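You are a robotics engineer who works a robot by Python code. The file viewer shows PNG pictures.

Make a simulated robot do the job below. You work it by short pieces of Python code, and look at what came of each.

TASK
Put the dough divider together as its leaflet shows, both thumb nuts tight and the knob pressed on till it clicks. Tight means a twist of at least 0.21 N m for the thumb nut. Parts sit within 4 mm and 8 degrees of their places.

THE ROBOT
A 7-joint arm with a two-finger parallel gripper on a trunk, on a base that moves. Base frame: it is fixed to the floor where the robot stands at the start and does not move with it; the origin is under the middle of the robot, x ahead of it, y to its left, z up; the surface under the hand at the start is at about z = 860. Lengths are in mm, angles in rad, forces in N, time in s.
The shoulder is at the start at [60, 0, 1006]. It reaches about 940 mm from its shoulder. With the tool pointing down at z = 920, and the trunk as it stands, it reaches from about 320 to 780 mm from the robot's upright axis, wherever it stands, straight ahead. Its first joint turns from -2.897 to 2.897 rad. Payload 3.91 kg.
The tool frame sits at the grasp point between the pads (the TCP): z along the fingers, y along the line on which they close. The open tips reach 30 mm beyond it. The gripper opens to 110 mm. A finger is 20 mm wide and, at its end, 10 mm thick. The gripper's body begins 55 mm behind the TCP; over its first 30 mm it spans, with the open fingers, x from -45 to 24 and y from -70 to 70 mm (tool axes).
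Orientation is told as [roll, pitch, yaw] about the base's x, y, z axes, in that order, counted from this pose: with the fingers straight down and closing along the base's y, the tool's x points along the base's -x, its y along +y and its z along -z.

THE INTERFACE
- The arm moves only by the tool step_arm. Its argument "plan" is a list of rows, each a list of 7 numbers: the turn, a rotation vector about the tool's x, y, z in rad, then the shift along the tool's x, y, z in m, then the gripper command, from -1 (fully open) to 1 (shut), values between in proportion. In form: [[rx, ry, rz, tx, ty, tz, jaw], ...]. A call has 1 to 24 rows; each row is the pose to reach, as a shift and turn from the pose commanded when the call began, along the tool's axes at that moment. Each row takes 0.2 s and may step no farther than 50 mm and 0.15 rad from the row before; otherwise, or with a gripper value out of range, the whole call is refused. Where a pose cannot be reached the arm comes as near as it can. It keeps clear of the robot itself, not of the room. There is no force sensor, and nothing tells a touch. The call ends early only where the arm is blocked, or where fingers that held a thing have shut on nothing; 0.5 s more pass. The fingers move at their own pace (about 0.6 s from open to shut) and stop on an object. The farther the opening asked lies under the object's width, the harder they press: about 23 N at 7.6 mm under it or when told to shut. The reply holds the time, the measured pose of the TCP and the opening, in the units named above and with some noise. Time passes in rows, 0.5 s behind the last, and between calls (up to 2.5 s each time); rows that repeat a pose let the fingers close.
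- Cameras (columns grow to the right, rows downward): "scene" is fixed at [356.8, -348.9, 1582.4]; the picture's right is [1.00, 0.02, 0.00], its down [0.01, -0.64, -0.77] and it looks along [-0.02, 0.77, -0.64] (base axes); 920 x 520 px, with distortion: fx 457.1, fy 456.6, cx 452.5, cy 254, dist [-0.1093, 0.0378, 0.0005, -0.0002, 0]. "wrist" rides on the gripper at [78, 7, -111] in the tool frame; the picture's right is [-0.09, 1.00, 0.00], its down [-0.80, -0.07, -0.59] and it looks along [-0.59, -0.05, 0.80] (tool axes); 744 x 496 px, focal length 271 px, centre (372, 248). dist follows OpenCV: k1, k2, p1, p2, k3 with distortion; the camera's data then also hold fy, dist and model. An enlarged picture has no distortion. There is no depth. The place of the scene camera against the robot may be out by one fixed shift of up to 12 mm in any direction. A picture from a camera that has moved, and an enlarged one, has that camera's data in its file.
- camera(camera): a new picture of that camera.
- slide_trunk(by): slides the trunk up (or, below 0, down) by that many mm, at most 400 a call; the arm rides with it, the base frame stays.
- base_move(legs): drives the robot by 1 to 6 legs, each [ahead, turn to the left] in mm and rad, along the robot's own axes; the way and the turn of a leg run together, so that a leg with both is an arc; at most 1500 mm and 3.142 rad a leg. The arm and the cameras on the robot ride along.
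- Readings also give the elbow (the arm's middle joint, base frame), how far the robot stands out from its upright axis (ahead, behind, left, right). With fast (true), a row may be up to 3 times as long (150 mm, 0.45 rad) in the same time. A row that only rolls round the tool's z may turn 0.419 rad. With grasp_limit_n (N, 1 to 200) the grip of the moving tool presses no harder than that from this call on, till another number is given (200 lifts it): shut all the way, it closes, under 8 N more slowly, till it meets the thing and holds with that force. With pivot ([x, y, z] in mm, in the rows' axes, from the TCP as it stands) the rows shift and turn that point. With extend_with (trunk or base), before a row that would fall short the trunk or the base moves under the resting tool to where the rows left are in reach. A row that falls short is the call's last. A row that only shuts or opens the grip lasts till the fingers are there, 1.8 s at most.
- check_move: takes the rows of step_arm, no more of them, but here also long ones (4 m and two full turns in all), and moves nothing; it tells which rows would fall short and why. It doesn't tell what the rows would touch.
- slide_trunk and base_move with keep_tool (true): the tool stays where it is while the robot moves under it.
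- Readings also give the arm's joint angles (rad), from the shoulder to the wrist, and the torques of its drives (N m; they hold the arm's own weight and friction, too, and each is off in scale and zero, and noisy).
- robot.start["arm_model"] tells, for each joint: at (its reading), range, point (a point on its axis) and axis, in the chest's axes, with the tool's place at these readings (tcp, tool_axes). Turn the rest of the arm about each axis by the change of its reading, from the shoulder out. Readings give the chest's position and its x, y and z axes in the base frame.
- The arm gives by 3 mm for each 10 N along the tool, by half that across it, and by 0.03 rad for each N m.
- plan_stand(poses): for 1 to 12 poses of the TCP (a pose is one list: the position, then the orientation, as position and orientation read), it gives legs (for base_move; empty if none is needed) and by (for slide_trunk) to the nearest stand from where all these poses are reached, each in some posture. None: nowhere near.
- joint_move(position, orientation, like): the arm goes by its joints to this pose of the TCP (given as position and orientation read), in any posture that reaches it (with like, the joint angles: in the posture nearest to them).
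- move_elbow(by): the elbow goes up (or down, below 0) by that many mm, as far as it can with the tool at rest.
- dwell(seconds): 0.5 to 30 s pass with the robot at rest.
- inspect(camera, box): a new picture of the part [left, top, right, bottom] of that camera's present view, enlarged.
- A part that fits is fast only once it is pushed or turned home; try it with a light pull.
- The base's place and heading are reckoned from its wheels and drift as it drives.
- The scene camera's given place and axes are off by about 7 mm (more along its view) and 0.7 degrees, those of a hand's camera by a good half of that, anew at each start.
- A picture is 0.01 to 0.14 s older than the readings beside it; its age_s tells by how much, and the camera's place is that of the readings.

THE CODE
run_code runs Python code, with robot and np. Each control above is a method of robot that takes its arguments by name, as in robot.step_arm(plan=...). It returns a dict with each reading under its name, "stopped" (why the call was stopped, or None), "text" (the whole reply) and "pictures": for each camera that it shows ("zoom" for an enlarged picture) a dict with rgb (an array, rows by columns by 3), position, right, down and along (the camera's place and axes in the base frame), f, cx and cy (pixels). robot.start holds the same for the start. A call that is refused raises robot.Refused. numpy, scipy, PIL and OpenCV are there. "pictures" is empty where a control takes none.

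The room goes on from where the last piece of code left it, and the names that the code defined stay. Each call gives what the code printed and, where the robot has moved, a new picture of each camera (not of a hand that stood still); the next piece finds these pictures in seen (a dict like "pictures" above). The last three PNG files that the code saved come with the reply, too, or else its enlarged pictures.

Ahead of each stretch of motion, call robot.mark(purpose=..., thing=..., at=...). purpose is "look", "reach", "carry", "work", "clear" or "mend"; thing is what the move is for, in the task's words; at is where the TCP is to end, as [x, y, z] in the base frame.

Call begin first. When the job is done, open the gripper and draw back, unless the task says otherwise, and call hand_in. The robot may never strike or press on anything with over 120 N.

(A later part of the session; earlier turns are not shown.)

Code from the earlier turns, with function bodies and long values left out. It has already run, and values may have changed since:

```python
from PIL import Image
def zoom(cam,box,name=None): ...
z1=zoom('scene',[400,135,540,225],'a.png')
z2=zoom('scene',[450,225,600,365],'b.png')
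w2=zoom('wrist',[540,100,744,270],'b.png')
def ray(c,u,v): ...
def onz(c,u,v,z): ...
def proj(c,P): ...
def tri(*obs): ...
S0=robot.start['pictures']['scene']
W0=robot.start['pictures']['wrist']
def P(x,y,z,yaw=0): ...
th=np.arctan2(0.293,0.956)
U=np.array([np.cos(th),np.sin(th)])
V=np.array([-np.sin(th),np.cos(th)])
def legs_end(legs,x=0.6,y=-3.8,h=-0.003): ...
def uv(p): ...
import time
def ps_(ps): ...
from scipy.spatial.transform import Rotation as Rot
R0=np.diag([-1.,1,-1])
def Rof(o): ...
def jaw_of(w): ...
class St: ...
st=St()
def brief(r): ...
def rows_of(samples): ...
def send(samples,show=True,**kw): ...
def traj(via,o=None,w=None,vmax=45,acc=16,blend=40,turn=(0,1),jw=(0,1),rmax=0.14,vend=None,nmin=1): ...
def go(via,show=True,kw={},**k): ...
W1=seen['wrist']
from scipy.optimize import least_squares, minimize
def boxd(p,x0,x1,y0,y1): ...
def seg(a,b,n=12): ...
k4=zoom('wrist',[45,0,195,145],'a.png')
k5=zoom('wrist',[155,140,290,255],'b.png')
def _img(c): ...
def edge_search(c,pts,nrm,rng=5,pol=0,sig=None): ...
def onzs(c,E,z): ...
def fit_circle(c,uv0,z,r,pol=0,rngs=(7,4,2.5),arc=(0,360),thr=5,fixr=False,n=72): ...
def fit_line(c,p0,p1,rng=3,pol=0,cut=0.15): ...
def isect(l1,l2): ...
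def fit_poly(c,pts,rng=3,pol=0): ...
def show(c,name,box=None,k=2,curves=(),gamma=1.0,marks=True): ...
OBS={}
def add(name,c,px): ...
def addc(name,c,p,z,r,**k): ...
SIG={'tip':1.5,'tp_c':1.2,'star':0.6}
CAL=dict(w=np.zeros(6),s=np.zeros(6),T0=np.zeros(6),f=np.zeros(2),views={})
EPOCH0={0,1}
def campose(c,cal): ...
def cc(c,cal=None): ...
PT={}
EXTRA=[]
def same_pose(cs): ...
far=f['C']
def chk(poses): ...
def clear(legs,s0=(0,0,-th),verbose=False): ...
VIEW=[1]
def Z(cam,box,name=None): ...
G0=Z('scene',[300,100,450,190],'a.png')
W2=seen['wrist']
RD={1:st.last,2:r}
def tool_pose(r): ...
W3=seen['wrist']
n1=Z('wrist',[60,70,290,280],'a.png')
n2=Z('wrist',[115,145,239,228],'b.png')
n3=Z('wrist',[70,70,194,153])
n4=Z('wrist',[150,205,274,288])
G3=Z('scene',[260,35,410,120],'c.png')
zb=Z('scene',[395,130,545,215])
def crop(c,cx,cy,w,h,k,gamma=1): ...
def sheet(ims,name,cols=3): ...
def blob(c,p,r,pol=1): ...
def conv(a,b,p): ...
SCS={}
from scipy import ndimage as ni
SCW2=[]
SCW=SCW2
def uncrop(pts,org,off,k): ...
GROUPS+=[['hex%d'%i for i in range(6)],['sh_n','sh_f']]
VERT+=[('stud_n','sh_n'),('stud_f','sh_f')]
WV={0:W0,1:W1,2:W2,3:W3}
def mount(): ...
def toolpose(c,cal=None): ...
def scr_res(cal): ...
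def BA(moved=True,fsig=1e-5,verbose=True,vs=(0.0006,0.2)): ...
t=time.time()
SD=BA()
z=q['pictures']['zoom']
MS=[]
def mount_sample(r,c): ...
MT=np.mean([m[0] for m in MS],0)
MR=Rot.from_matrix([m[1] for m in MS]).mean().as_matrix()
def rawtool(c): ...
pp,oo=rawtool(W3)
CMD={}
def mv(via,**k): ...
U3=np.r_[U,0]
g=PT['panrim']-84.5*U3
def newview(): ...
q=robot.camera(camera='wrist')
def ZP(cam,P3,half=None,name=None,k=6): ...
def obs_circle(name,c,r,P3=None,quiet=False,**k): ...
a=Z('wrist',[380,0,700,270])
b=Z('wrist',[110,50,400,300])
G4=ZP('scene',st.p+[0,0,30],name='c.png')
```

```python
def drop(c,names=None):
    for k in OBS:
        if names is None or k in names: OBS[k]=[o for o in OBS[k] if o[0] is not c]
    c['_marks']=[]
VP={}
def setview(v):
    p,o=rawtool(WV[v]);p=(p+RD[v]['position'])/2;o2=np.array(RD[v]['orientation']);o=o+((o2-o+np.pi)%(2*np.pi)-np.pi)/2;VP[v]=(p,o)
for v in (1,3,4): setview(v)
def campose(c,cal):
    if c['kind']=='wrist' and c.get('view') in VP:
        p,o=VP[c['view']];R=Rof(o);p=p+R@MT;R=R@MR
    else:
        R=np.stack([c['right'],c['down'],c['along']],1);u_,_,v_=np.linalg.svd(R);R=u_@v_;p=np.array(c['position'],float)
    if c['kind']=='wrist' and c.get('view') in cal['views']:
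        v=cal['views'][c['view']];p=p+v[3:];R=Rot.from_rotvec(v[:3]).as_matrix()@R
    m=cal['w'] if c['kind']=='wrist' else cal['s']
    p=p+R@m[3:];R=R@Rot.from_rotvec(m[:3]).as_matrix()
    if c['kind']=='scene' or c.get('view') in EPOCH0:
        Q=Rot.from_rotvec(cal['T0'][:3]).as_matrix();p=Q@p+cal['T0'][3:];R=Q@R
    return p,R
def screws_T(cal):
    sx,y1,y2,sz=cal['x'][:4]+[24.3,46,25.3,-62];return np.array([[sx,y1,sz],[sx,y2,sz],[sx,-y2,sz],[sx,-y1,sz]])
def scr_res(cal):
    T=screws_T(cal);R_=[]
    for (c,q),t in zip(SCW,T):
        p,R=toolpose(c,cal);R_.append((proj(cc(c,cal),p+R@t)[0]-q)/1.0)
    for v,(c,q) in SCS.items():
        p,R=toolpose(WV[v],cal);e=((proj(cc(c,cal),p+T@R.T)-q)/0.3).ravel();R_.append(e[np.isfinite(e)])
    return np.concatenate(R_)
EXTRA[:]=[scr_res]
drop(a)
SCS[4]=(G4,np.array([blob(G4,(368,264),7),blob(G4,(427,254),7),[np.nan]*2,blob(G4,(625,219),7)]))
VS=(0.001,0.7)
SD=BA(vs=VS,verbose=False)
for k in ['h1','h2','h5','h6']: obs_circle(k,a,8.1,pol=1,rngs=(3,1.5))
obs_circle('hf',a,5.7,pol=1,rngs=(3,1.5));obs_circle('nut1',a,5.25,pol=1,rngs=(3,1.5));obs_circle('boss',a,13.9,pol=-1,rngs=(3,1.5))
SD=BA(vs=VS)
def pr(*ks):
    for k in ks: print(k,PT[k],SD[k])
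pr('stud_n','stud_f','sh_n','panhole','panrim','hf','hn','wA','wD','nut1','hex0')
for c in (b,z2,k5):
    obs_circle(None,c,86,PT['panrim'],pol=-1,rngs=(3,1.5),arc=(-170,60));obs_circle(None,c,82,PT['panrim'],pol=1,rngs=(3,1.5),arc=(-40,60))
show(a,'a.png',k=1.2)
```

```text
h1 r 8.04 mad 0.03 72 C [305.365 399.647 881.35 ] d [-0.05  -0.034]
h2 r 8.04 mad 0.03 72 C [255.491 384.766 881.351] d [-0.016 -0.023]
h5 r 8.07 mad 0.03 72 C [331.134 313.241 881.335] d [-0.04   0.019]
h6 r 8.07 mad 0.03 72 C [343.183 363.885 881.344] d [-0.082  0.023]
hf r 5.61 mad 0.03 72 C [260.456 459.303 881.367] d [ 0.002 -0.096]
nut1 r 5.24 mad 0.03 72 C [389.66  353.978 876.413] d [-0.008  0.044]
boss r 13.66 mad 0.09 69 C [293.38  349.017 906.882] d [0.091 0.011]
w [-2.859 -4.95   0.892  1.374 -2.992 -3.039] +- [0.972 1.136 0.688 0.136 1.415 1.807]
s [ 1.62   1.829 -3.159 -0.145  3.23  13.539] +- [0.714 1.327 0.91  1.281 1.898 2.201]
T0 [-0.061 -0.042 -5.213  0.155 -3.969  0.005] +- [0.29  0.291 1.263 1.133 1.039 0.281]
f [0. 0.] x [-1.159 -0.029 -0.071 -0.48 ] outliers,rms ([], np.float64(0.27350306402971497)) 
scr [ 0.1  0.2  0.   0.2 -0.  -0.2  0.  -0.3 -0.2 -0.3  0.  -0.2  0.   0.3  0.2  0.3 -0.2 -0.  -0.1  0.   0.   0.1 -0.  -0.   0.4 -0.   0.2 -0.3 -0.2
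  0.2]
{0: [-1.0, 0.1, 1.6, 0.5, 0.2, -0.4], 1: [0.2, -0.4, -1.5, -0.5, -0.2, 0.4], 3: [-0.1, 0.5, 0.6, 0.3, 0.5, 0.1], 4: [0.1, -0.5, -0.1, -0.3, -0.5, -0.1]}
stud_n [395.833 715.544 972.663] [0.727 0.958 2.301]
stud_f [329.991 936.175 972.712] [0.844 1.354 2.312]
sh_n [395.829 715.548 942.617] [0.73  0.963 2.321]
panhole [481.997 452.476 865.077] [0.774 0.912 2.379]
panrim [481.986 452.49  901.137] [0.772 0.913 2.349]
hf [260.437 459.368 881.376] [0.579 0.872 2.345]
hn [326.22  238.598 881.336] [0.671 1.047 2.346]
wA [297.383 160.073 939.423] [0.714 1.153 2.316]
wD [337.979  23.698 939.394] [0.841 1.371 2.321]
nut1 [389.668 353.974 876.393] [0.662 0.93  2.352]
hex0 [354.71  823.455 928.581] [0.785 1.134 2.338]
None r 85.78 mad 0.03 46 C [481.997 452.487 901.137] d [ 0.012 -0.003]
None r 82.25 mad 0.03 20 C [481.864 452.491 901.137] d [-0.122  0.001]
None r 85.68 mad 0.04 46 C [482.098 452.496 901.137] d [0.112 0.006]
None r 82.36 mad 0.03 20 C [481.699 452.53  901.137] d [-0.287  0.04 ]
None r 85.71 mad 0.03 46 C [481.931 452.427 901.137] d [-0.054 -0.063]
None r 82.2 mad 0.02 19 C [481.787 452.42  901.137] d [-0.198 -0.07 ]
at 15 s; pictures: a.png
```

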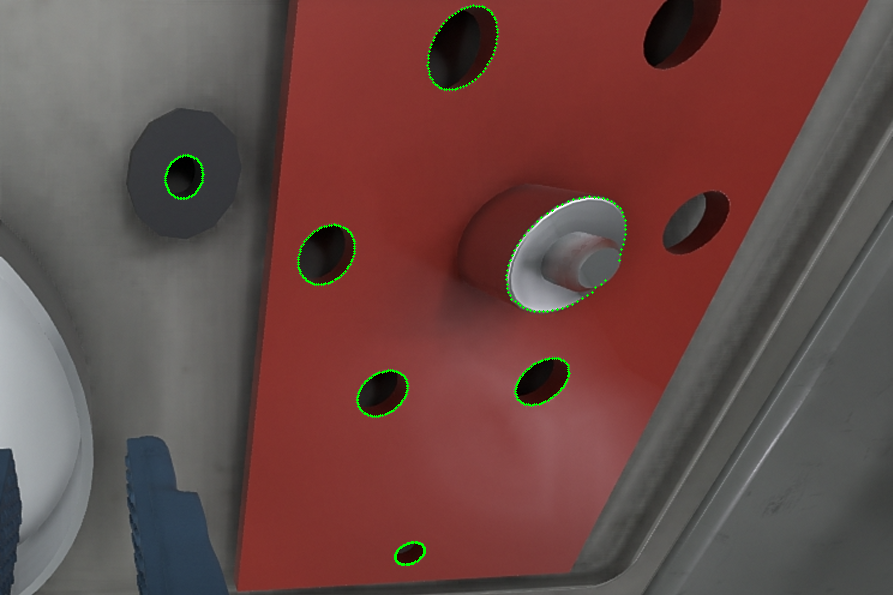

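```python
def finger_curves(c,v,w,dz=0):
    p,R=toolpose(WV[v]);out=[]
    for s in (1,-1):
        T=np.array([[10,w/2,0],[10,w/2,30],[10,w/2+10,30],[-10,w/2+10,30],[-10,w/2,30],[10,w/2,30],[10,w/2+10,30],[10,w/2+10,0]])*[1,s,1]+[0,0,dz]
        out.append(proj(cc(c),p+T@R.T))
    return out
FT=Z('wrist',[305,175,435,260])
FT['_curves']=finger_curves(FT,4,29.5);G4['_curves']=finger_curves(G4,4,29.5);G0['_curves']=finger_curves(G0,1,41);G3['_curves']=finger_curves(G3,3,41)
Image.fromarray(crop(FT,372,248,744,496,1.5,.7)).save('a.png')
sheet([crop(G4,465,395,200,120,4,.6),crop(G0,405,450,100,120,4,.6).repeat(1,1) if 0 else np.hstack([crop(G0,400,445,100,120,4,.6),crop(G0,570,445,100,120,4,.6)]),crop(G3,505,430,200,120,4,.6)],'b.png',1)
```

```text
at 15 s; pictures: a.png, b.png
```

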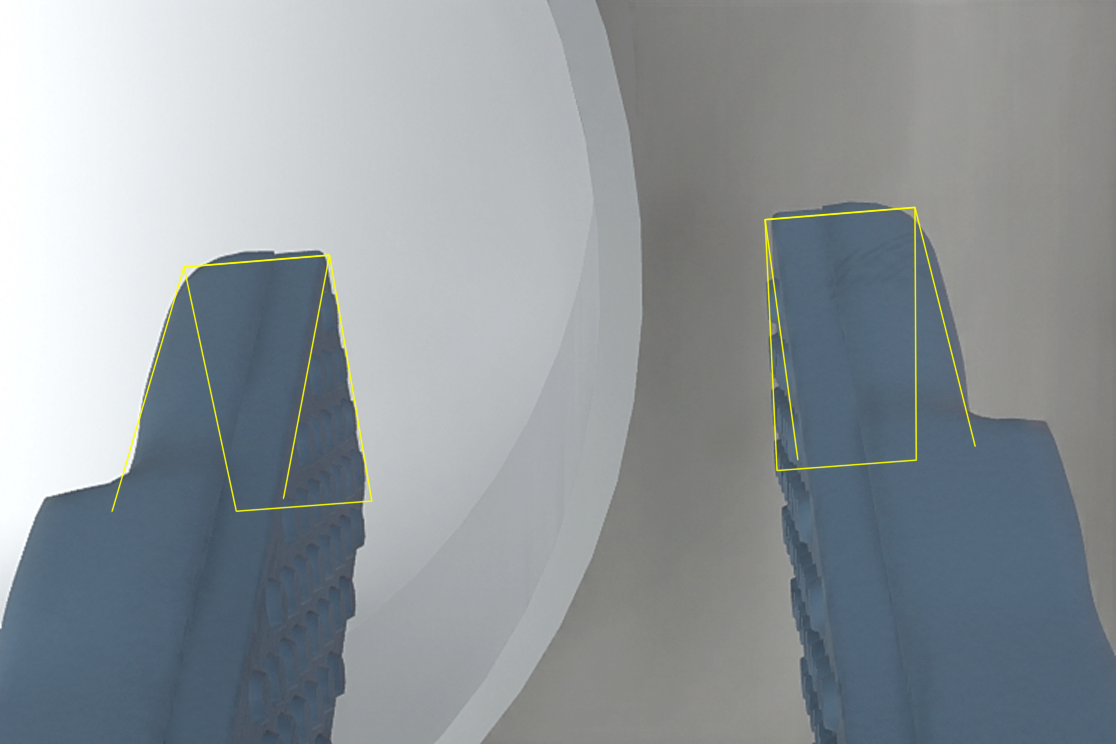

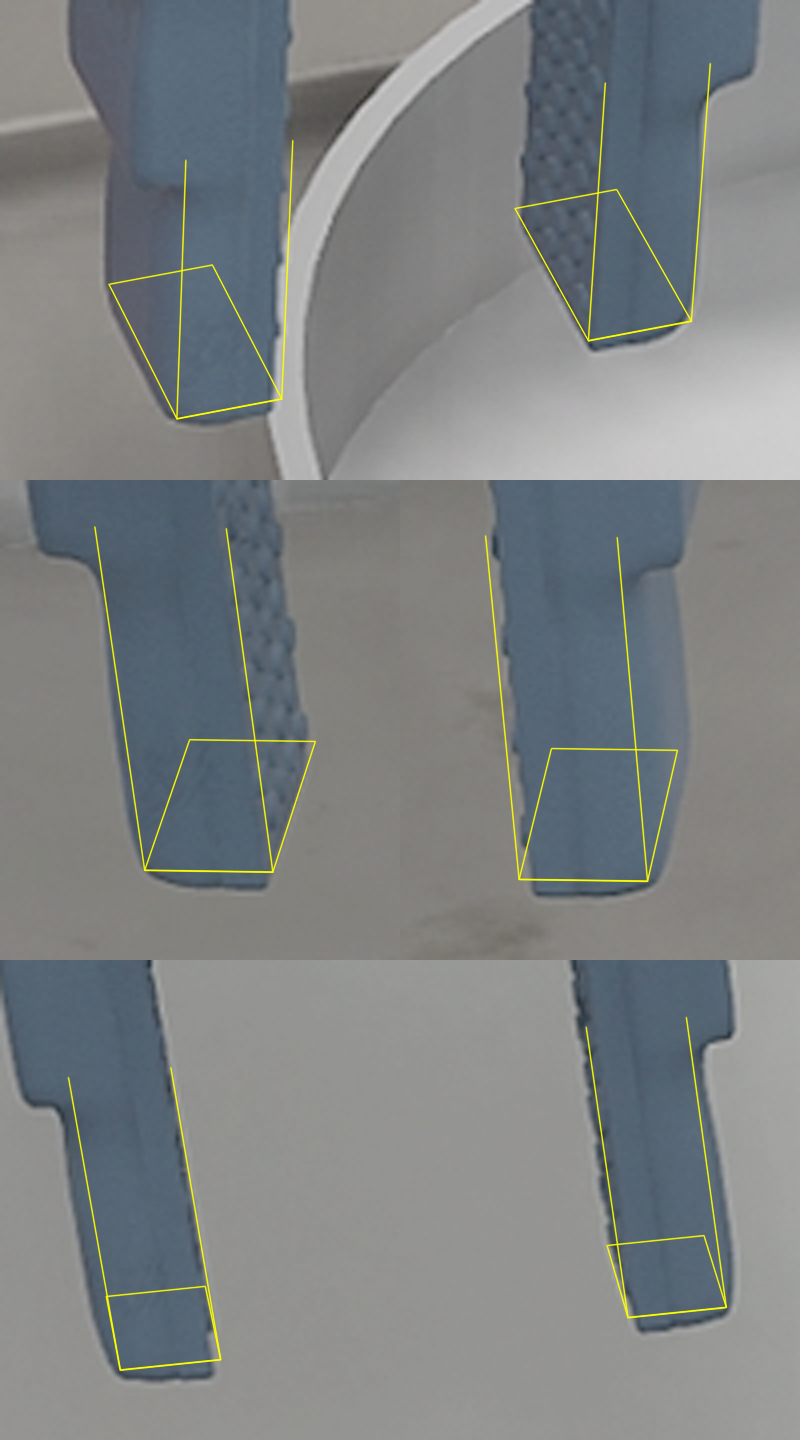

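```python
EXTRA[:]=[scr_res,lambda cal:np.array([(cal['x'][3]+1.7)/0.15])]
SD=BA(vs=VS,verbose=False);pr('panrim','panhole','stud_n','hex0')
def true_pose(v=None):
    p,R=toolpose(WV[v or VIEW[0]]);o=Rot.from_matrix(R@R0).as_euler('xyz');c=CMD[v or VIEW[0]][1];return p,c+(o-c+np.pi)%(2*np.pi)-np.pi
def offs(v=None):
    v=v or VIEW[0];p,o=true_pose(v);return p-CMD[v][0],o-CMD[v][1]
op,oo=offs();print(op,oo)
g=PT['panrim']-84*U3;g[2]=901
def seq(parts,show=True,**kw):
    """several smooth stretches in one call"""
    sv=(st.p.copy(),st.o.copy(),st.w);S=[]
    for k in parts:
        if 'via' in k: s=traj(**k)
        else: s=[(st.p.copy(),st.o.copy(),k.get('w',st.w))]*k.get('n',1)
        S+=s;st.p,st.o,st.w=s[-1]
    st.p,st.o,st.w=sv
    assert len(S)<=24,len(S)
    r=send(S,show,**kw);VIEW[0]+=1;RD[VIEW[0]]=r;CMD[VIEW[0]]=(st.p.copy(),st.o.copy());return r
o_=np.array([0,0,th+np.pi/2])-oo*0.6
r=seq([dict(via=[g-op+[0,0,40],g-op],o=o_,w=22,acc=10),dict(w=0)])
if not r['stopped']:
    robot.mark(purpose='carry',thing='pan of the dough divider',at=[283,801,916])
    r=seq([dict(via=[st.p+[0,0,90]],acc=8)])
```

```text
panrim [481.976 452.493 902.36 ] [0.772 0.912 0.823]
panhole [481.987 452.479 866.302] [0.774 0.912 0.896]
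stud_n [395.827 715.539 973.885] [0.727 0.957 0.687]
hex0 [354.706 823.447 929.805] [0.785 1.133 0.791]
[ 0.67   0.561 -1.602] [-0.002  0.005  0.003]
stopped None t 17.2 pos [401.0, 427.6, 901.9] ori [0.002, 0.0, 1.866] w 3.8 
  q [-0.017, 0.288, 0.059, 2.189, -0.024, 0.665, -1.475] tau [0.66, -13.56, 0.63, -4.07, 0.0, 0.01, 0.08] chest [-21.3, 271.0, 1006.5]
stopped None t 19.0 pos [401.0, 426.6, 992.1] ori [0.006, -0.004, 1.867] w 4.1 
  q [-0.002, 0.134, 0.068, 2.079, -0.005, 0.934, -1.496] tau [1.05, -13.18, 0.2, -7.36, 0.02, -0.25, 0.04] chest [-21.1, 271.1, 1006.5]
at 19 s; pictures: scene, wrist
```

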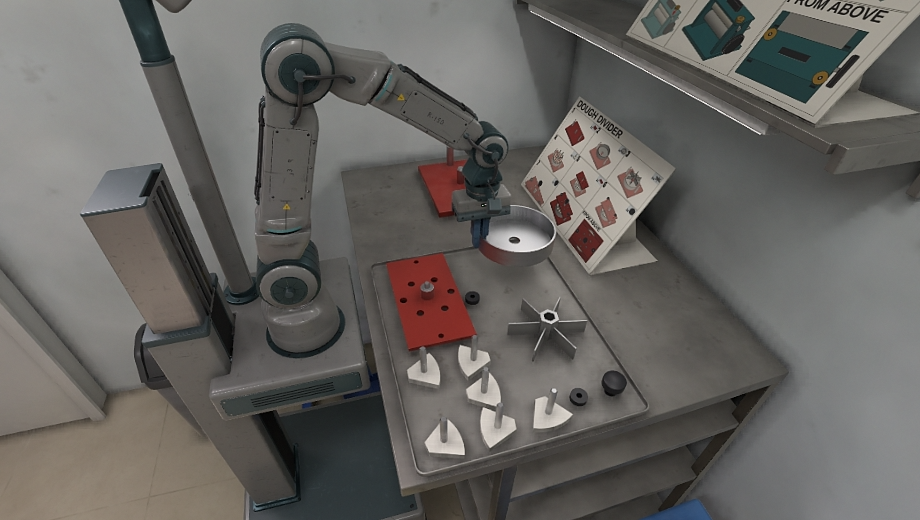

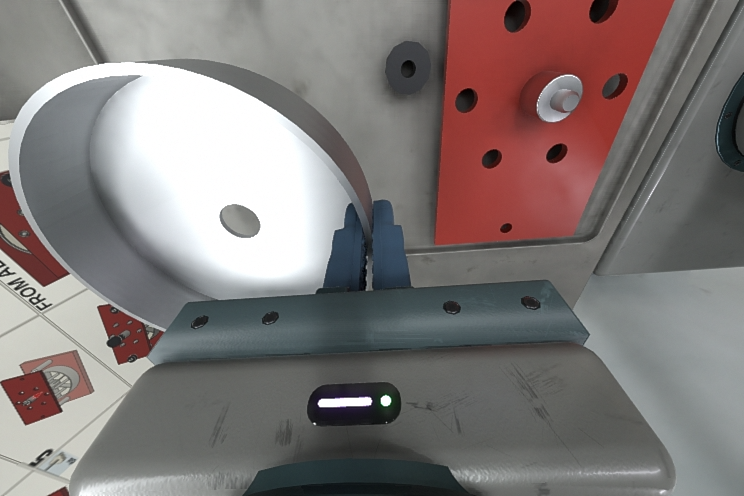

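```python
W=newview();setview(VIEW[0])
a=Z('wrist',[380,0,700,270]);b=Z('wrist',[0,50,400,340]);s=ZP('scene',st.p+70*U3,name='c.png',k=5)
for k in ['h1','h2','h6']: obs_circle(k,a,8.1,pol=1,rngs=(3,1.5),quiet=True)
obs_circle('hf',a,5.7,pol=1,rngs=(3,1.5));obs_circle('nut1',a,5.25,pol=1,rngs=(3,1.5));obs_circle('boss',a,13.9,pol=-1,rngs=(3,1.5))
SD=BA(vs=VS);print(offs())
def circ(C,r,arc=(0,360),n=60,R=np.eye(3)):
    a=np.radians(np.linspace(*arc,n));return np.array(C)+r*np.stack([np.cos(a),np.sin(a),0*a],1)@R.T
def line(a,b,n=14,cut=0.12): return np.array(a)+np.linspace(cut,1-cut,n)[:,None]*(np.array(b)-np.array(a))
def fit_model(model,x0,sig,rngs=(8,4,2,1.5),thr=4,mask=None,verbose=True):
    """model(x) -> list of (calibrated camera, 3D curve, polarity); curves run counter-clockwise seen from above, pol=+1: brighter outside"""
    x0=np.array(x0,float);x=x0.copy();sig=np.array(sig,float)
    for rng in rngs:
        D=[]
        for c,Cv,pol in model(x):
            p=proj(c,Cv);t=np.gradient(p,axis=0);nr=np.stack([-t[:,1],t[:,0]],1);nr/=np.linalg.norm(nr,axis=1)[:,None]
            ppm=c['f']/((Cv.mean(0)-c['position'])@c['along'])
            E,s=edge_search(c,p,nr,max(1.5,rng*max(1,ppm/3)**(0.9 if rng>2 else 0.4)),pol);ok=s>thr
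            if mask is not None: ok&=mask(c,E,nr,Cv)
            D.append((E,nr,ok,np.hypot(0.3,0.06*ppm)))
        def res(x): return np.concatenate([((proj(c,Cv)-E)*nr).sum(1)[ok]/sg for (c,Cv,_),(E,nr,ok,sg) in zip(model(x),D)]+[(x-x0)/sig])
        o=least_squares(res,x,loss='cauchy',f_scale=max(1.2,rng*0.8),x_scale=sig);x=o.x
    for c,_,_ in model(x): c['raw']['_marks']=[];c['raw']['_curves']=[]
    info=[]
    for (c,Cv,_),(E,nr,ok,sg) in zip(model(x),D):
        c['raw']['_marks'].append(E[ok]);c['raw']['_curves'].append(proj(c,Cv));e=((proj(c,Cv)-E)*nr).sum(1)[ok]/sg
        info.append('%d/%d'%((abs(e)<2).sum(),len(ok)))
    sd=np.sqrt(np.diag(np.linalg.pinv(o.jac.T@o.jac)))
    if verbose: print('fit',x,'sd',sd,'inl',' '.join(info))
    return x
def full(c,name,k=1.2,gamma=1):
    H,Wd=c['rgb'].shape[:2];Image.fromarray(crop(c,Wd/2,H/2,Wd,H,k,gamma)).save(name)
def pan_model(cw,cs):
    def m(x):
        R=Rot.from_rotvec([x[3],x[4],0]).as_matrix();C=x[:3];T=C+R[:,2]*36.06
        return [(cw,circ(C,12.65,R=R),1),(cw,circ(T,85.73,(-150,55),R=R),-1),(cs,circ(C,12.65,R=R),1),(cs,circ(T,85.73,(-140,60),R=R),-1)]
    return m
p,o=true_pose();x=fit_model(pan_model(cc(b),cc(s)),[*(p+84*U3-[0,0,36.5]),0,0],[5,5,5,.1,.1])
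print('hole rel',x[:3]-p,uv(x[:3]-p),'tilt',x[3:]);PANX=x
full(b,'a.png');full(s,'b.png')
HEX=np.mean([PT['hex%d'%i] for i in range(6)],0);print(HEX,(PT['stud_n']+PT['stud_f'])/2)
```

```text
view 6 cmd [400.993 427.318 992.602] [ 0.001 -0.003  1.867] reply [401.0, 426.6, 992.1] [0.006, -0.004, 1.867] pic [402.121 425.745 993.308] [ 0.006 -0.003  1.864]
hf r 5.6 mad 0.03 72 C [259.833 458.73  882.601] d [-0.603 -0.641]
nut1 r 5.24 mad 0.03 72 C [389.061 353.272 877.617] d [-0.601 -0.709]
boss r 13.66 mad 0.09 72 C [292.681 348.372 908.042] d [-0.625 -0.669]
w [-2.893 -5.116  0.997  1.39  -2.275 -4.004] +- [0.944 1.112 0.677 0.134 0.567 0.439]
s [ 1.615  1.965 -3.023 -0.288  2.279 12.872] +- [0.705 1.314 0.898 1.263 0.843 1.601]
T0 [-0.061 -0.036 -5.335 -0.112 -4.126  0.007] +- [0.289 0.291 1.196 1.073 0.95  0.279]
f [0. 0.] x [-1.153 -0.037 -0.075 -1.695] outliers,rms ([], np.float64(0.2688169638233353)) 
scr [ 0.1  0.2  0.   0.2 -0.1 -0.1  0.1 -0.2 -0.2 -0.3  0.  -0.2  0.1  0.3  0.2  0.3 -0.2 -0.  -0.   0.   0.   0.1 -0.1 -0.   0.5  0.   0.2 -0.3 -0.2
  0.1]
{0: [-0.9, 0.0, 1.7, 0.5, 0.2, -0.3], 1: [0.2, -0.4, -1.5, -0.5, -0.2, 0.4], 3: [-0.2, 0.6, 0.5, 0.2, 0.3, 0.1], 4: [-0.0, -0.4, -0.2, -0.5, -0.7, -0.1], 6: [0.2, -0.2, 0.1, 0.3, 0.4, -0.0]}
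(array([ 0.906, -0.753,  0.071]), array([ 0.005, -0.001, -0.001]))
fit [481.681 451.32  956.216   0.001   0.006] sd [0.027 0.025 0.033 0.    0.   ] inl 60/60 49/60 57/60 44/60
hole rel [ 79.782  24.755 -36.457] [83.534  0.289] tilt [0.001 0.006]
[362.891 825.676 929.824] [362.82  825.578 973.924]
at 19 s; pictures: c.png, a.png, b.png
```

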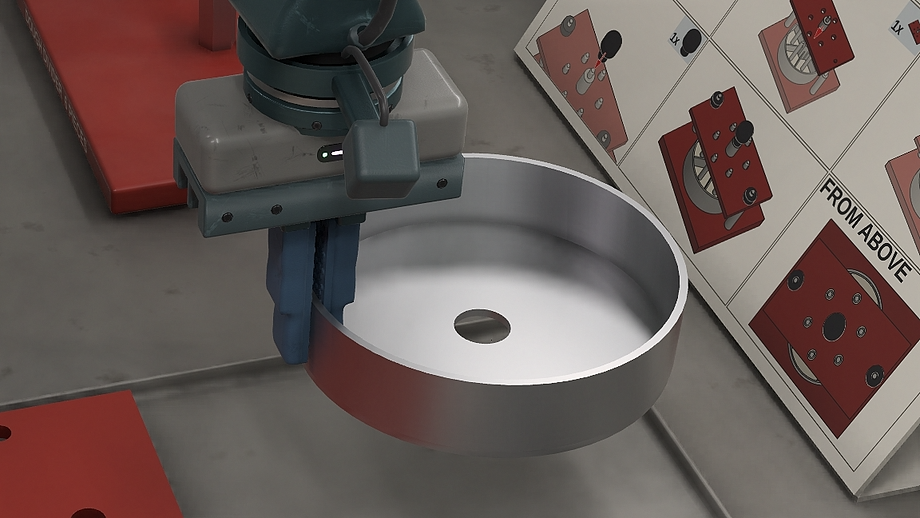

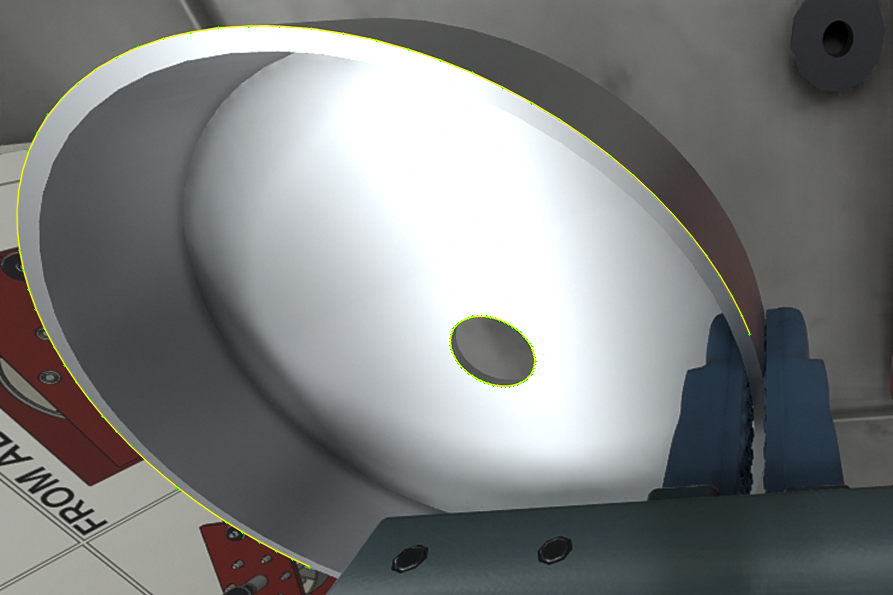

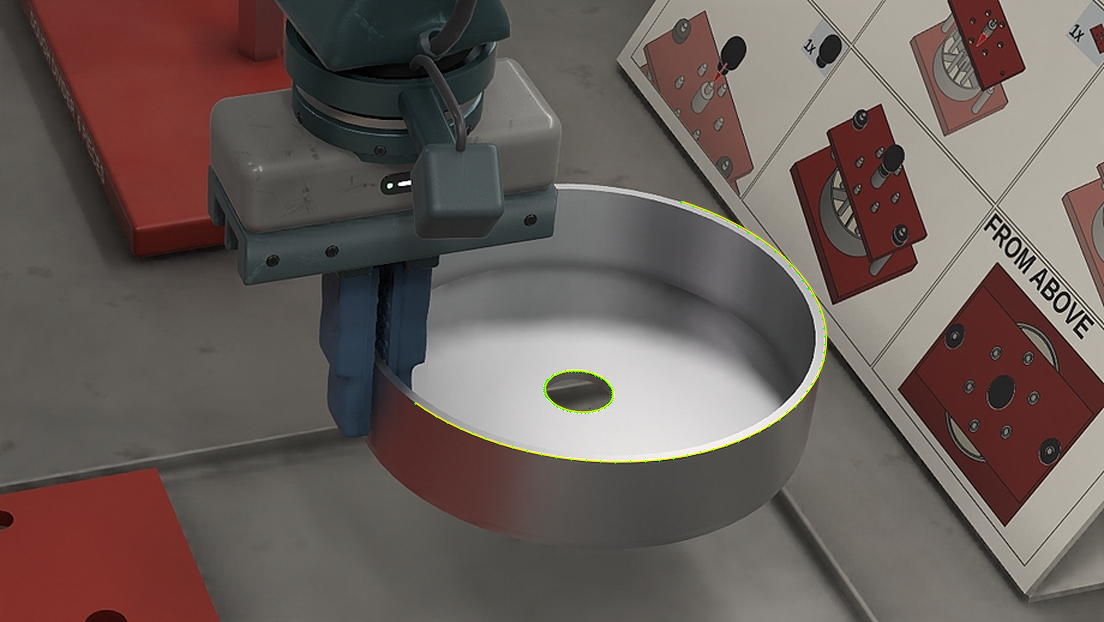

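```python
op,oo=offs();rel=PANX[:3]-true_pose()[0]
T=HEX-rel-op;T[2]=978
r=mv([[*(st.p[:2]+130*V),1036],[T[0],T[1],1036],T],o=st.o-[0.001,0.004,0],blend=[60,25],vend=11)
```

```text
stopped None t 22.2 pos [280.6, 800.7, 978.1] ori [-0.001, -0.003, 1.864] w 4.1 
  q [-0.62, 0.588, 0.312, 1.466, -0.188, 1.114, -0.604] tau [0.66, -22.49, 1.93, -7.91, -0.27, -0.15, 0.11] chest [-21.1, 271.4, 1006.5]
at 22 s; pictures: scene, wrist
```

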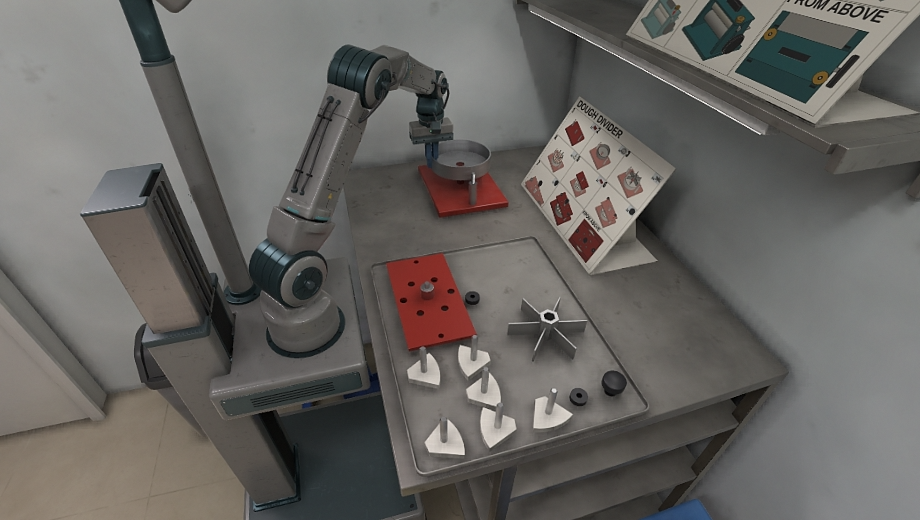

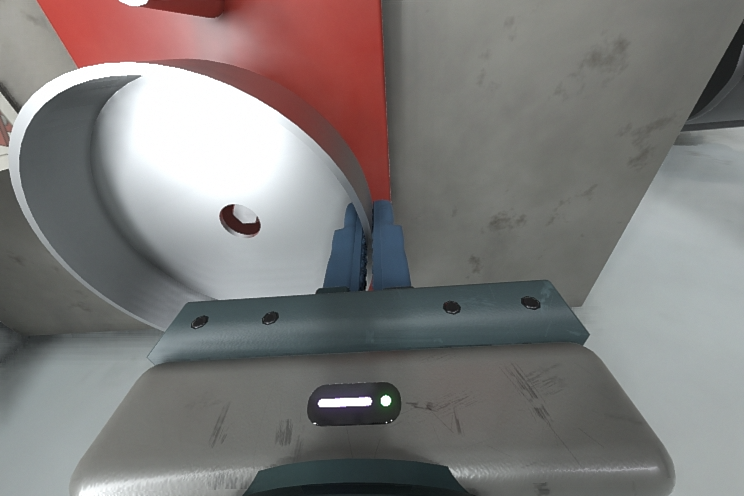

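```python
W=newview();setview(VIEW[0])
a=Z('wrist',[178,180,302,263]);b=Z('wrist',[0,50,400,340]);s=ZP('scene',HEX+[-10,0,30]);e=Z('wrist',[100,0,240,90])
# hex post model
HP=np.array([PT['hex%d'%i] for i in range(6)])-HEX
print('hex corner r',np.hypot(HP[:,0],HP[:,1]),'ang',np.degrees(np.arctan2(HP[:,1],HP[:,0]))%60,'studs',np.degrees(np.arctan2(*(PT['stud_f']-PT['stud_n'])[[1,0]])),np.linalg.norm(PT['stud_f']-PT['stud_n']),np.linalg.norm(PT['hf']-PT['hn']))
ca=cc(a)
def hm(x): 
    Q=HP+HEX+[x[0],x[1],0];return [(ca,line(Q[i],Q[(i+1)%6]),-1) for i in (2,3,4)]
d=fit_model(hm,[0,0],[3,3])
p,o=true_pose();x=fit_model(lambda x:pan_model(cc(b),cc(s))(x)[:2],[*(p+rel),0,0],[5,5,5,.1,.1])
print('wrist: pan-hex',x[:3]-HEX-[*d,0])
x2=fit_model(lambda x:pan_model(cc(b),cc(s))(x)[2:],x,[5,5,.3,.002,.002]);print('scene: pan-hex',x2[:3]-HEX)
full(a,'a.png');full(s,'b.png')
for c,pp in [(z1,(472,395)),(n1,(310,82))]:
    o_,d_=ray(cc(c),*pp);tt=((PT['stud_n']-o_)[:2]@d_[:2])/(d_[:2]@d_[:2]);print('pillar foot',o_+tt*d_)
```

```text
view 7 cmd [282.203 801.674 978.   ] [ 0.    -0.007  1.867] reply [280.6, 800.7, 978.1] [-0.001, -0.003, 1.864] pic [282.003 799.765 977.781] [ 0.001 -0.005  1.866]
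hex corner r [8.643 8.67  8.65  8.629 8.663 8.636] ang [16.816 16.133 16.611 16.744 16.288 16.381] studs 106.5999867047198 230.21305541375392 230.32127419016103
fit [-0.192  0.429] sd [0.021 0.019] inl 6/14 14/14 14/14
fit [361.22  824.971 942.125   0.002   0.003] sd [0.041 0.028 0.052 0.001 0.001] inl 60/60 58/60
wrist: pan-hex [-1.479 -1.134 12.301]
fit [361.753 825.087 941.377   0.002   0.002] sd [0.041 0.752 0.401 0.    0.001] inl 60/60 50/60
scene: pan-hex [-1.138 -0.59  11.553]
pillar foot [396.147 715.251 878.772]
pillar foot [395.436 715.888 879.925]
at 22 s; pictures: a.png, b.png
```

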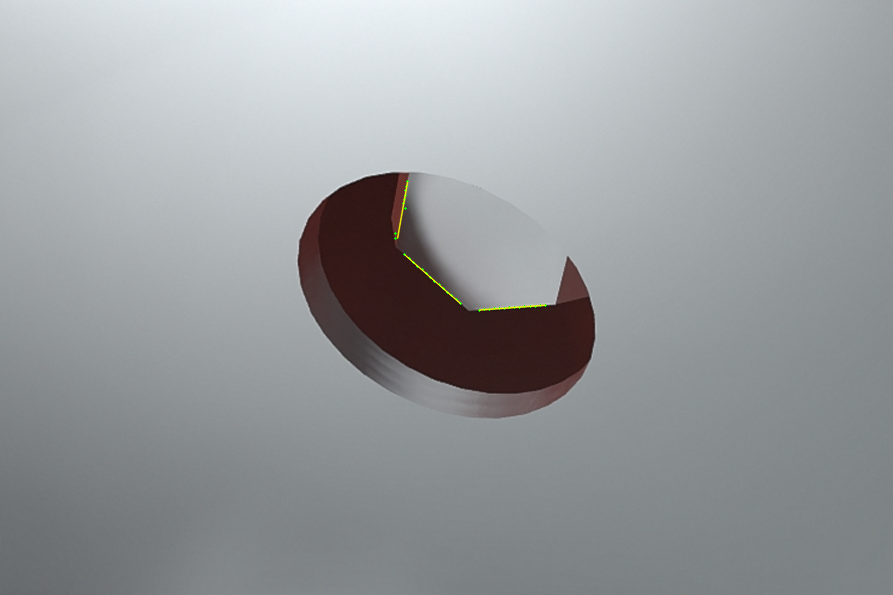

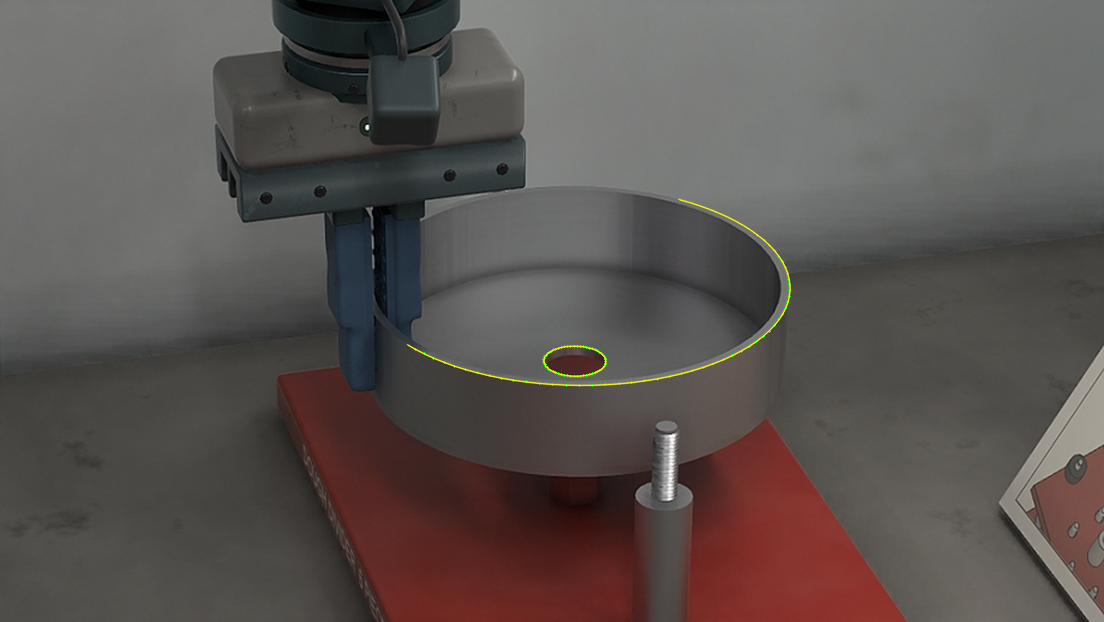

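```python
t=fit_model(lambda q:[(ca,circ(x[:3]-[0,0,q[0]],12.65,(0,120)),1)],[4.3],[1],rngs=(2,1.5))
thick=t[0];BASEZ=879.2
dz=(941.6-thick)-BASEZ+0.4;print(thick,dz)
assert 3<thick<6
T=st.p+[1.25,0.85,-dz]
r=seq([dict(via=[[T[0],T[1],st.p[2]-5],T],acc=4,vmax=14,blend=3)])
print(T)
```

```text
fit [3.962] sd [0.016] inl 60/60
3.962221965252598 58.83777803474734
stopped None t 24.2 pos [283.6, 801.9, 920.1] ori [-0.003, -0.005, 1.864] w 4.1 
  q [-0.625, 0.656, 0.298, 1.518, -0.215, 0.993, -0.586] tau [0.77, -19.94, 2.33, -6.41, -0.09, -0.18, 0.0] chest [-21.2, 271.1, 1006.6]
[283.453 802.524 919.162]
at 24 s; pictures: scene, wrist
```

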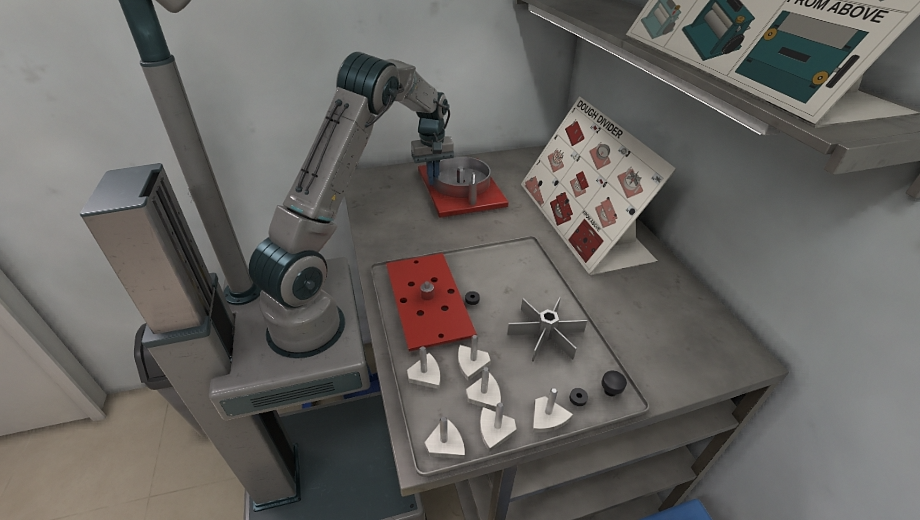

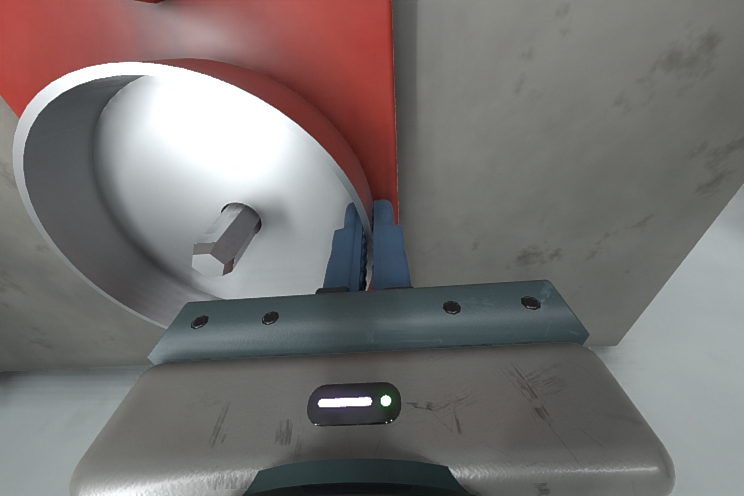

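```python
W=newview();setview(VIEW[0])
a=Z('wrist',[165,195,289,278]);b=Z('wrist',[0,50,400,340]);s=ZP('scene',HEX+[-10,0,0])
ca=cc(a)
def obs_hex(c):
    d=cc(c)
    def hm(x):
        Q=HP+HEX+[x[0],x[1],0];return [(d,line(Q[i],Q[(i+1)%6]),0) for i in range(6)]
    x=fit_model(hm,[0,0],[3,3])
    for i in range(6): add('hex%d'%i,c,proj(d,HP[i]+HEX+[*x,0])[0])
obs_hex(a)
p,o=true_pose();x=fit_model(lambda x:pan_model(cc(b),cc(s))(x)[1::2],[*(p+rel),0,0],[5,5,5,.1,.1]);print(x[:3]-HEX,x[:3]-p)
def hexv(C,R,a0): 
    a=a0+np.arange(6)*np.pi/3;return np.array(C)+R*np.stack([np.cos(a),np.sin(a),0*a],1)
def hm2(q):
    Q=hexv([HEX[0]+q[2],HEX[1]+q[3],q[1]],q[0],np.radians(16.5+180));return [(ca,line(Q[i],Q[(i+1)%6]),0) for i in (5,0,1)]+[(cc(n2),line(Q[i]-[q[2],q[3],0],Q[(i+1)%6]-[q[2],q[3],0]),0) for i in (5,0,1)]+[(cc(zb),line(Q[i]-[q[2],q[3],0],Q[(i+1)%6]-[q[2],q[3],0]),0) for i in (0,1,2)]
fit_model(hm2,[11.6,923,0,0],[1,2,1,1],rngs=(4,2,1.5))
full(a,'a.png');full(s,'b.png')
ST=np.mean([PT['starin%d'%i] for i in range(6)],0);ss=ZP('scene',ST-[0,0,20])
def star_model(cams,inner=True):
    def m(q):
        R=Rot.from_rotvec([q[4],q[5],0]).as_matrix();out=[]
        tf=lambda X:q[:3]+X@R.T
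        O=hexv([0,0,0],q[6],q[3]+np.pi/6);I=hexv([0,0,0],q[7],q[3]+np.pi/6)
        for c in cams:
            for i in range(6):
                out+=[(c,tf(line(O[i],O[(i+1)%6],8)),-1),(c,tf(line(I[i],I[(i+1)%6],8)),1)]
        return out
    return m
SX=fit_model(star_model([cc(ss),cc(k4)]),[*ST,np.radians(3.7),0,0,19.5,12.2],[3,3,3,.05,1e-4,1e-4,1,1])
TP=np.array([PT['tip%d'%i] for i in range(6)])-ST;print(np.hypot(TP[:,0],TP[:,1]),np.degrees(np.arctan2(TP[:,1],TP[:,0]))%60,TP[:,2],np.degrees(SX[3]))
full(ss,'c.png')
```

```text
view 8 cmd [283.453 802.524 919.162] [ 0.    -0.007  1.867] reply [283.6, 801.9, 920.1] [-0.003, -0.005, 1.864] pic [284.695 801.633 921.656] [-0.003 -0.004  1.865]
fit [-0.017 -0.737] sd [0.028 0.029] inl 14/14 14/14 14/14 14/14 14/14 14/14
fit [363.666 826.231 883.975  -0.001   0.001] sd [0.047 0.028 0.061 0.001 0.001] inl 56/60 56/60
[  0.775   0.555 -45.849] [ 79.519  24.465 -36.903]
fit [ 11.608 923.746   0.068  -0.644] sd [0.031 0.041 0.025 0.03 ] inl 13/14 10/14 14/14 14/14 14/14 14/14 14/14 14/14 11/14
fit [537.491 264.969 912.547   0.062   0.      0.     19.738  12.12 ] sd [0.021 0.016 0.025 0.002 0.    0.    0.016 0.017] inl 8/8 8/8 8/8 8/8 8/8 8/8 8/8 8/8 8/8 8/8 8/8 8/8 8/8 8/8 8/8 8/8 8/8 8/8 8/8 8/8 8/8 8/8 8/8 8/8
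[79.156 78.867 79.356 79.538 79.373 79.3  ] [3.611 3.484 3.536 3.514 3.687 3.738] [-16.919 -16.91  -16.923 -16.915 -16.908 -16.898] 3.5734790097339526
at 24 s; pictures: a.png, b.png, c.png
```

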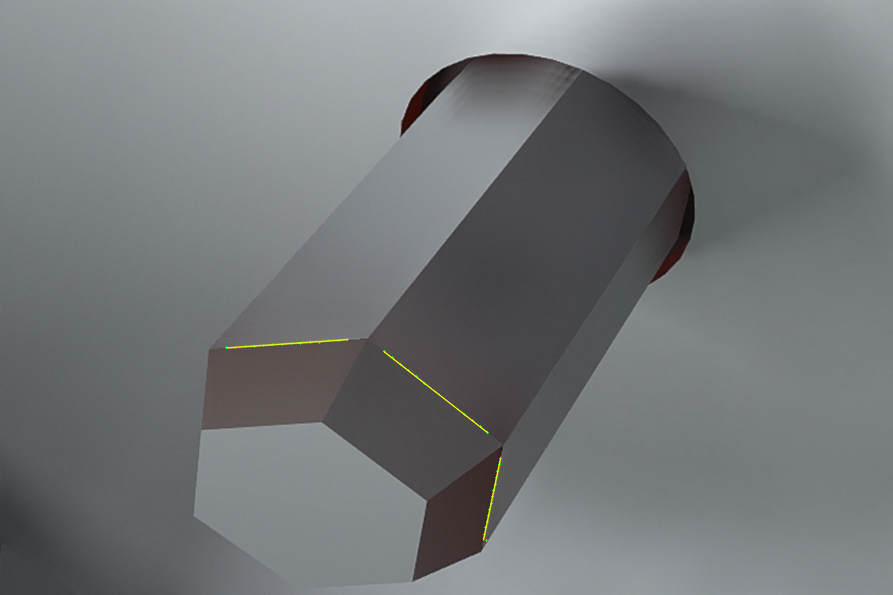

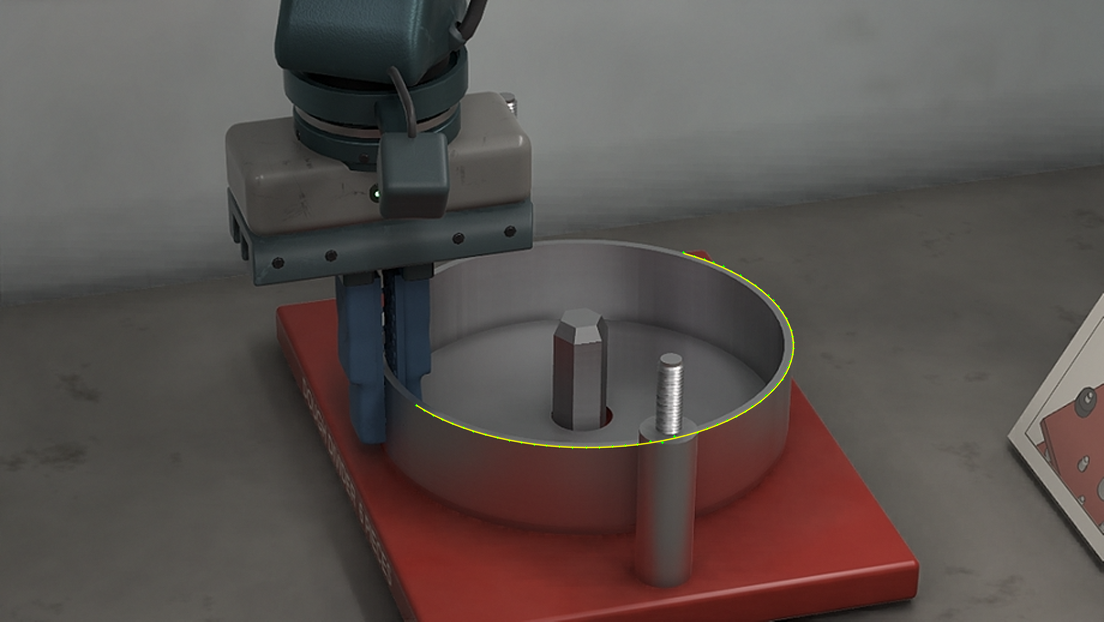

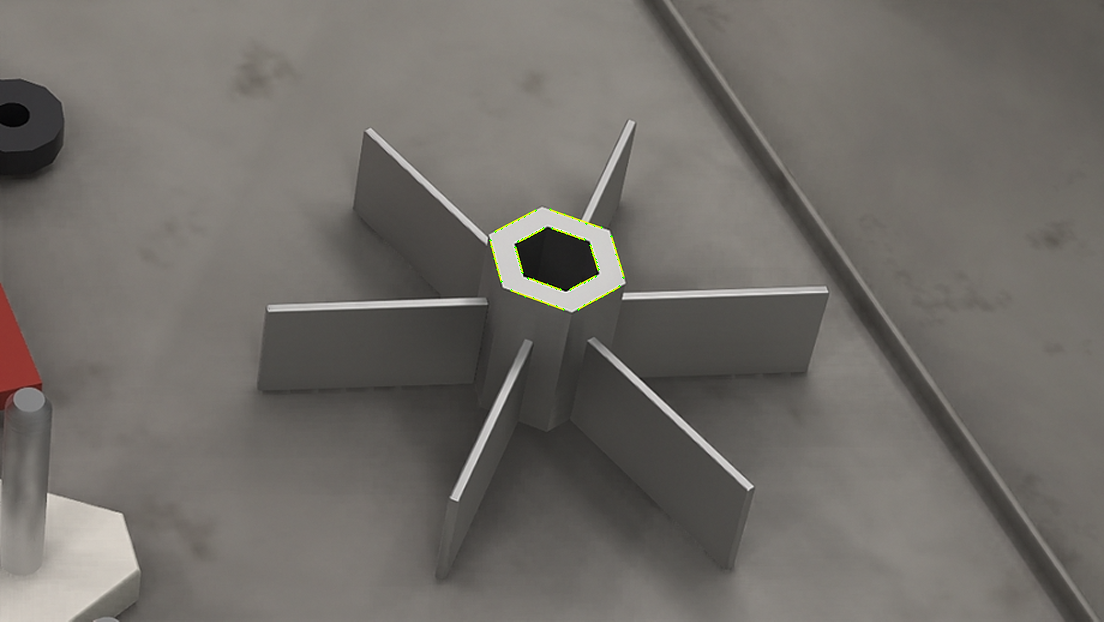

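```python
rl=lambda p:[int(round(v)) for v in p]
robot.mark(purpose='clear',thing='pan of the dough divider',at=rl(st.p+[0,0,55]))
p0=st.p+[-0.9,-0.7,0.9]
r=seq([dict(via=[p0]),dict(w=22),dict(via=[p0+[0,0,55]],acc=12)])
G=SX[:3]+[0,0,15.2];yaw=SX[3]+np.pi/2
robot.mark(purpose='reach',thing='star knife of the dough divider',at=rl(G))
r=mv([st.p+[0,-5,55],[G[0],G[1],1015],G],o=yaw,w=52,blend=[40,50],vend=11,jw=(0.1,0.7))
```

```text
stopped None t 25.9 pos [281.6, 801.8, 974.8] ori [-0.001, -0.005, 1.864] w 22.0 
  q [-0.618, 0.595, 0.314, 1.463, -0.194, 1.11, -0.602] tau [1.28, -20.22, 2.18, -6.41, 0.03, 0.1, 0.03] chest [-21.3, 271.1, 1006.5]
stopped None t 30.1 pos [537.8, 265.2, 927.6] ori [0.001, -0.001, 1.632] w 50.9 
  q [0.316, 0.476, -0.038, 1.782, 0.023, 0.885, -1.7] tau [1.17, -16.97, 0.04, -5.08, -0.04, -0.07, 0.07] chest [-21.4, 271.1, 1005.1]
at 30 s; pictures: scene, wrist
```

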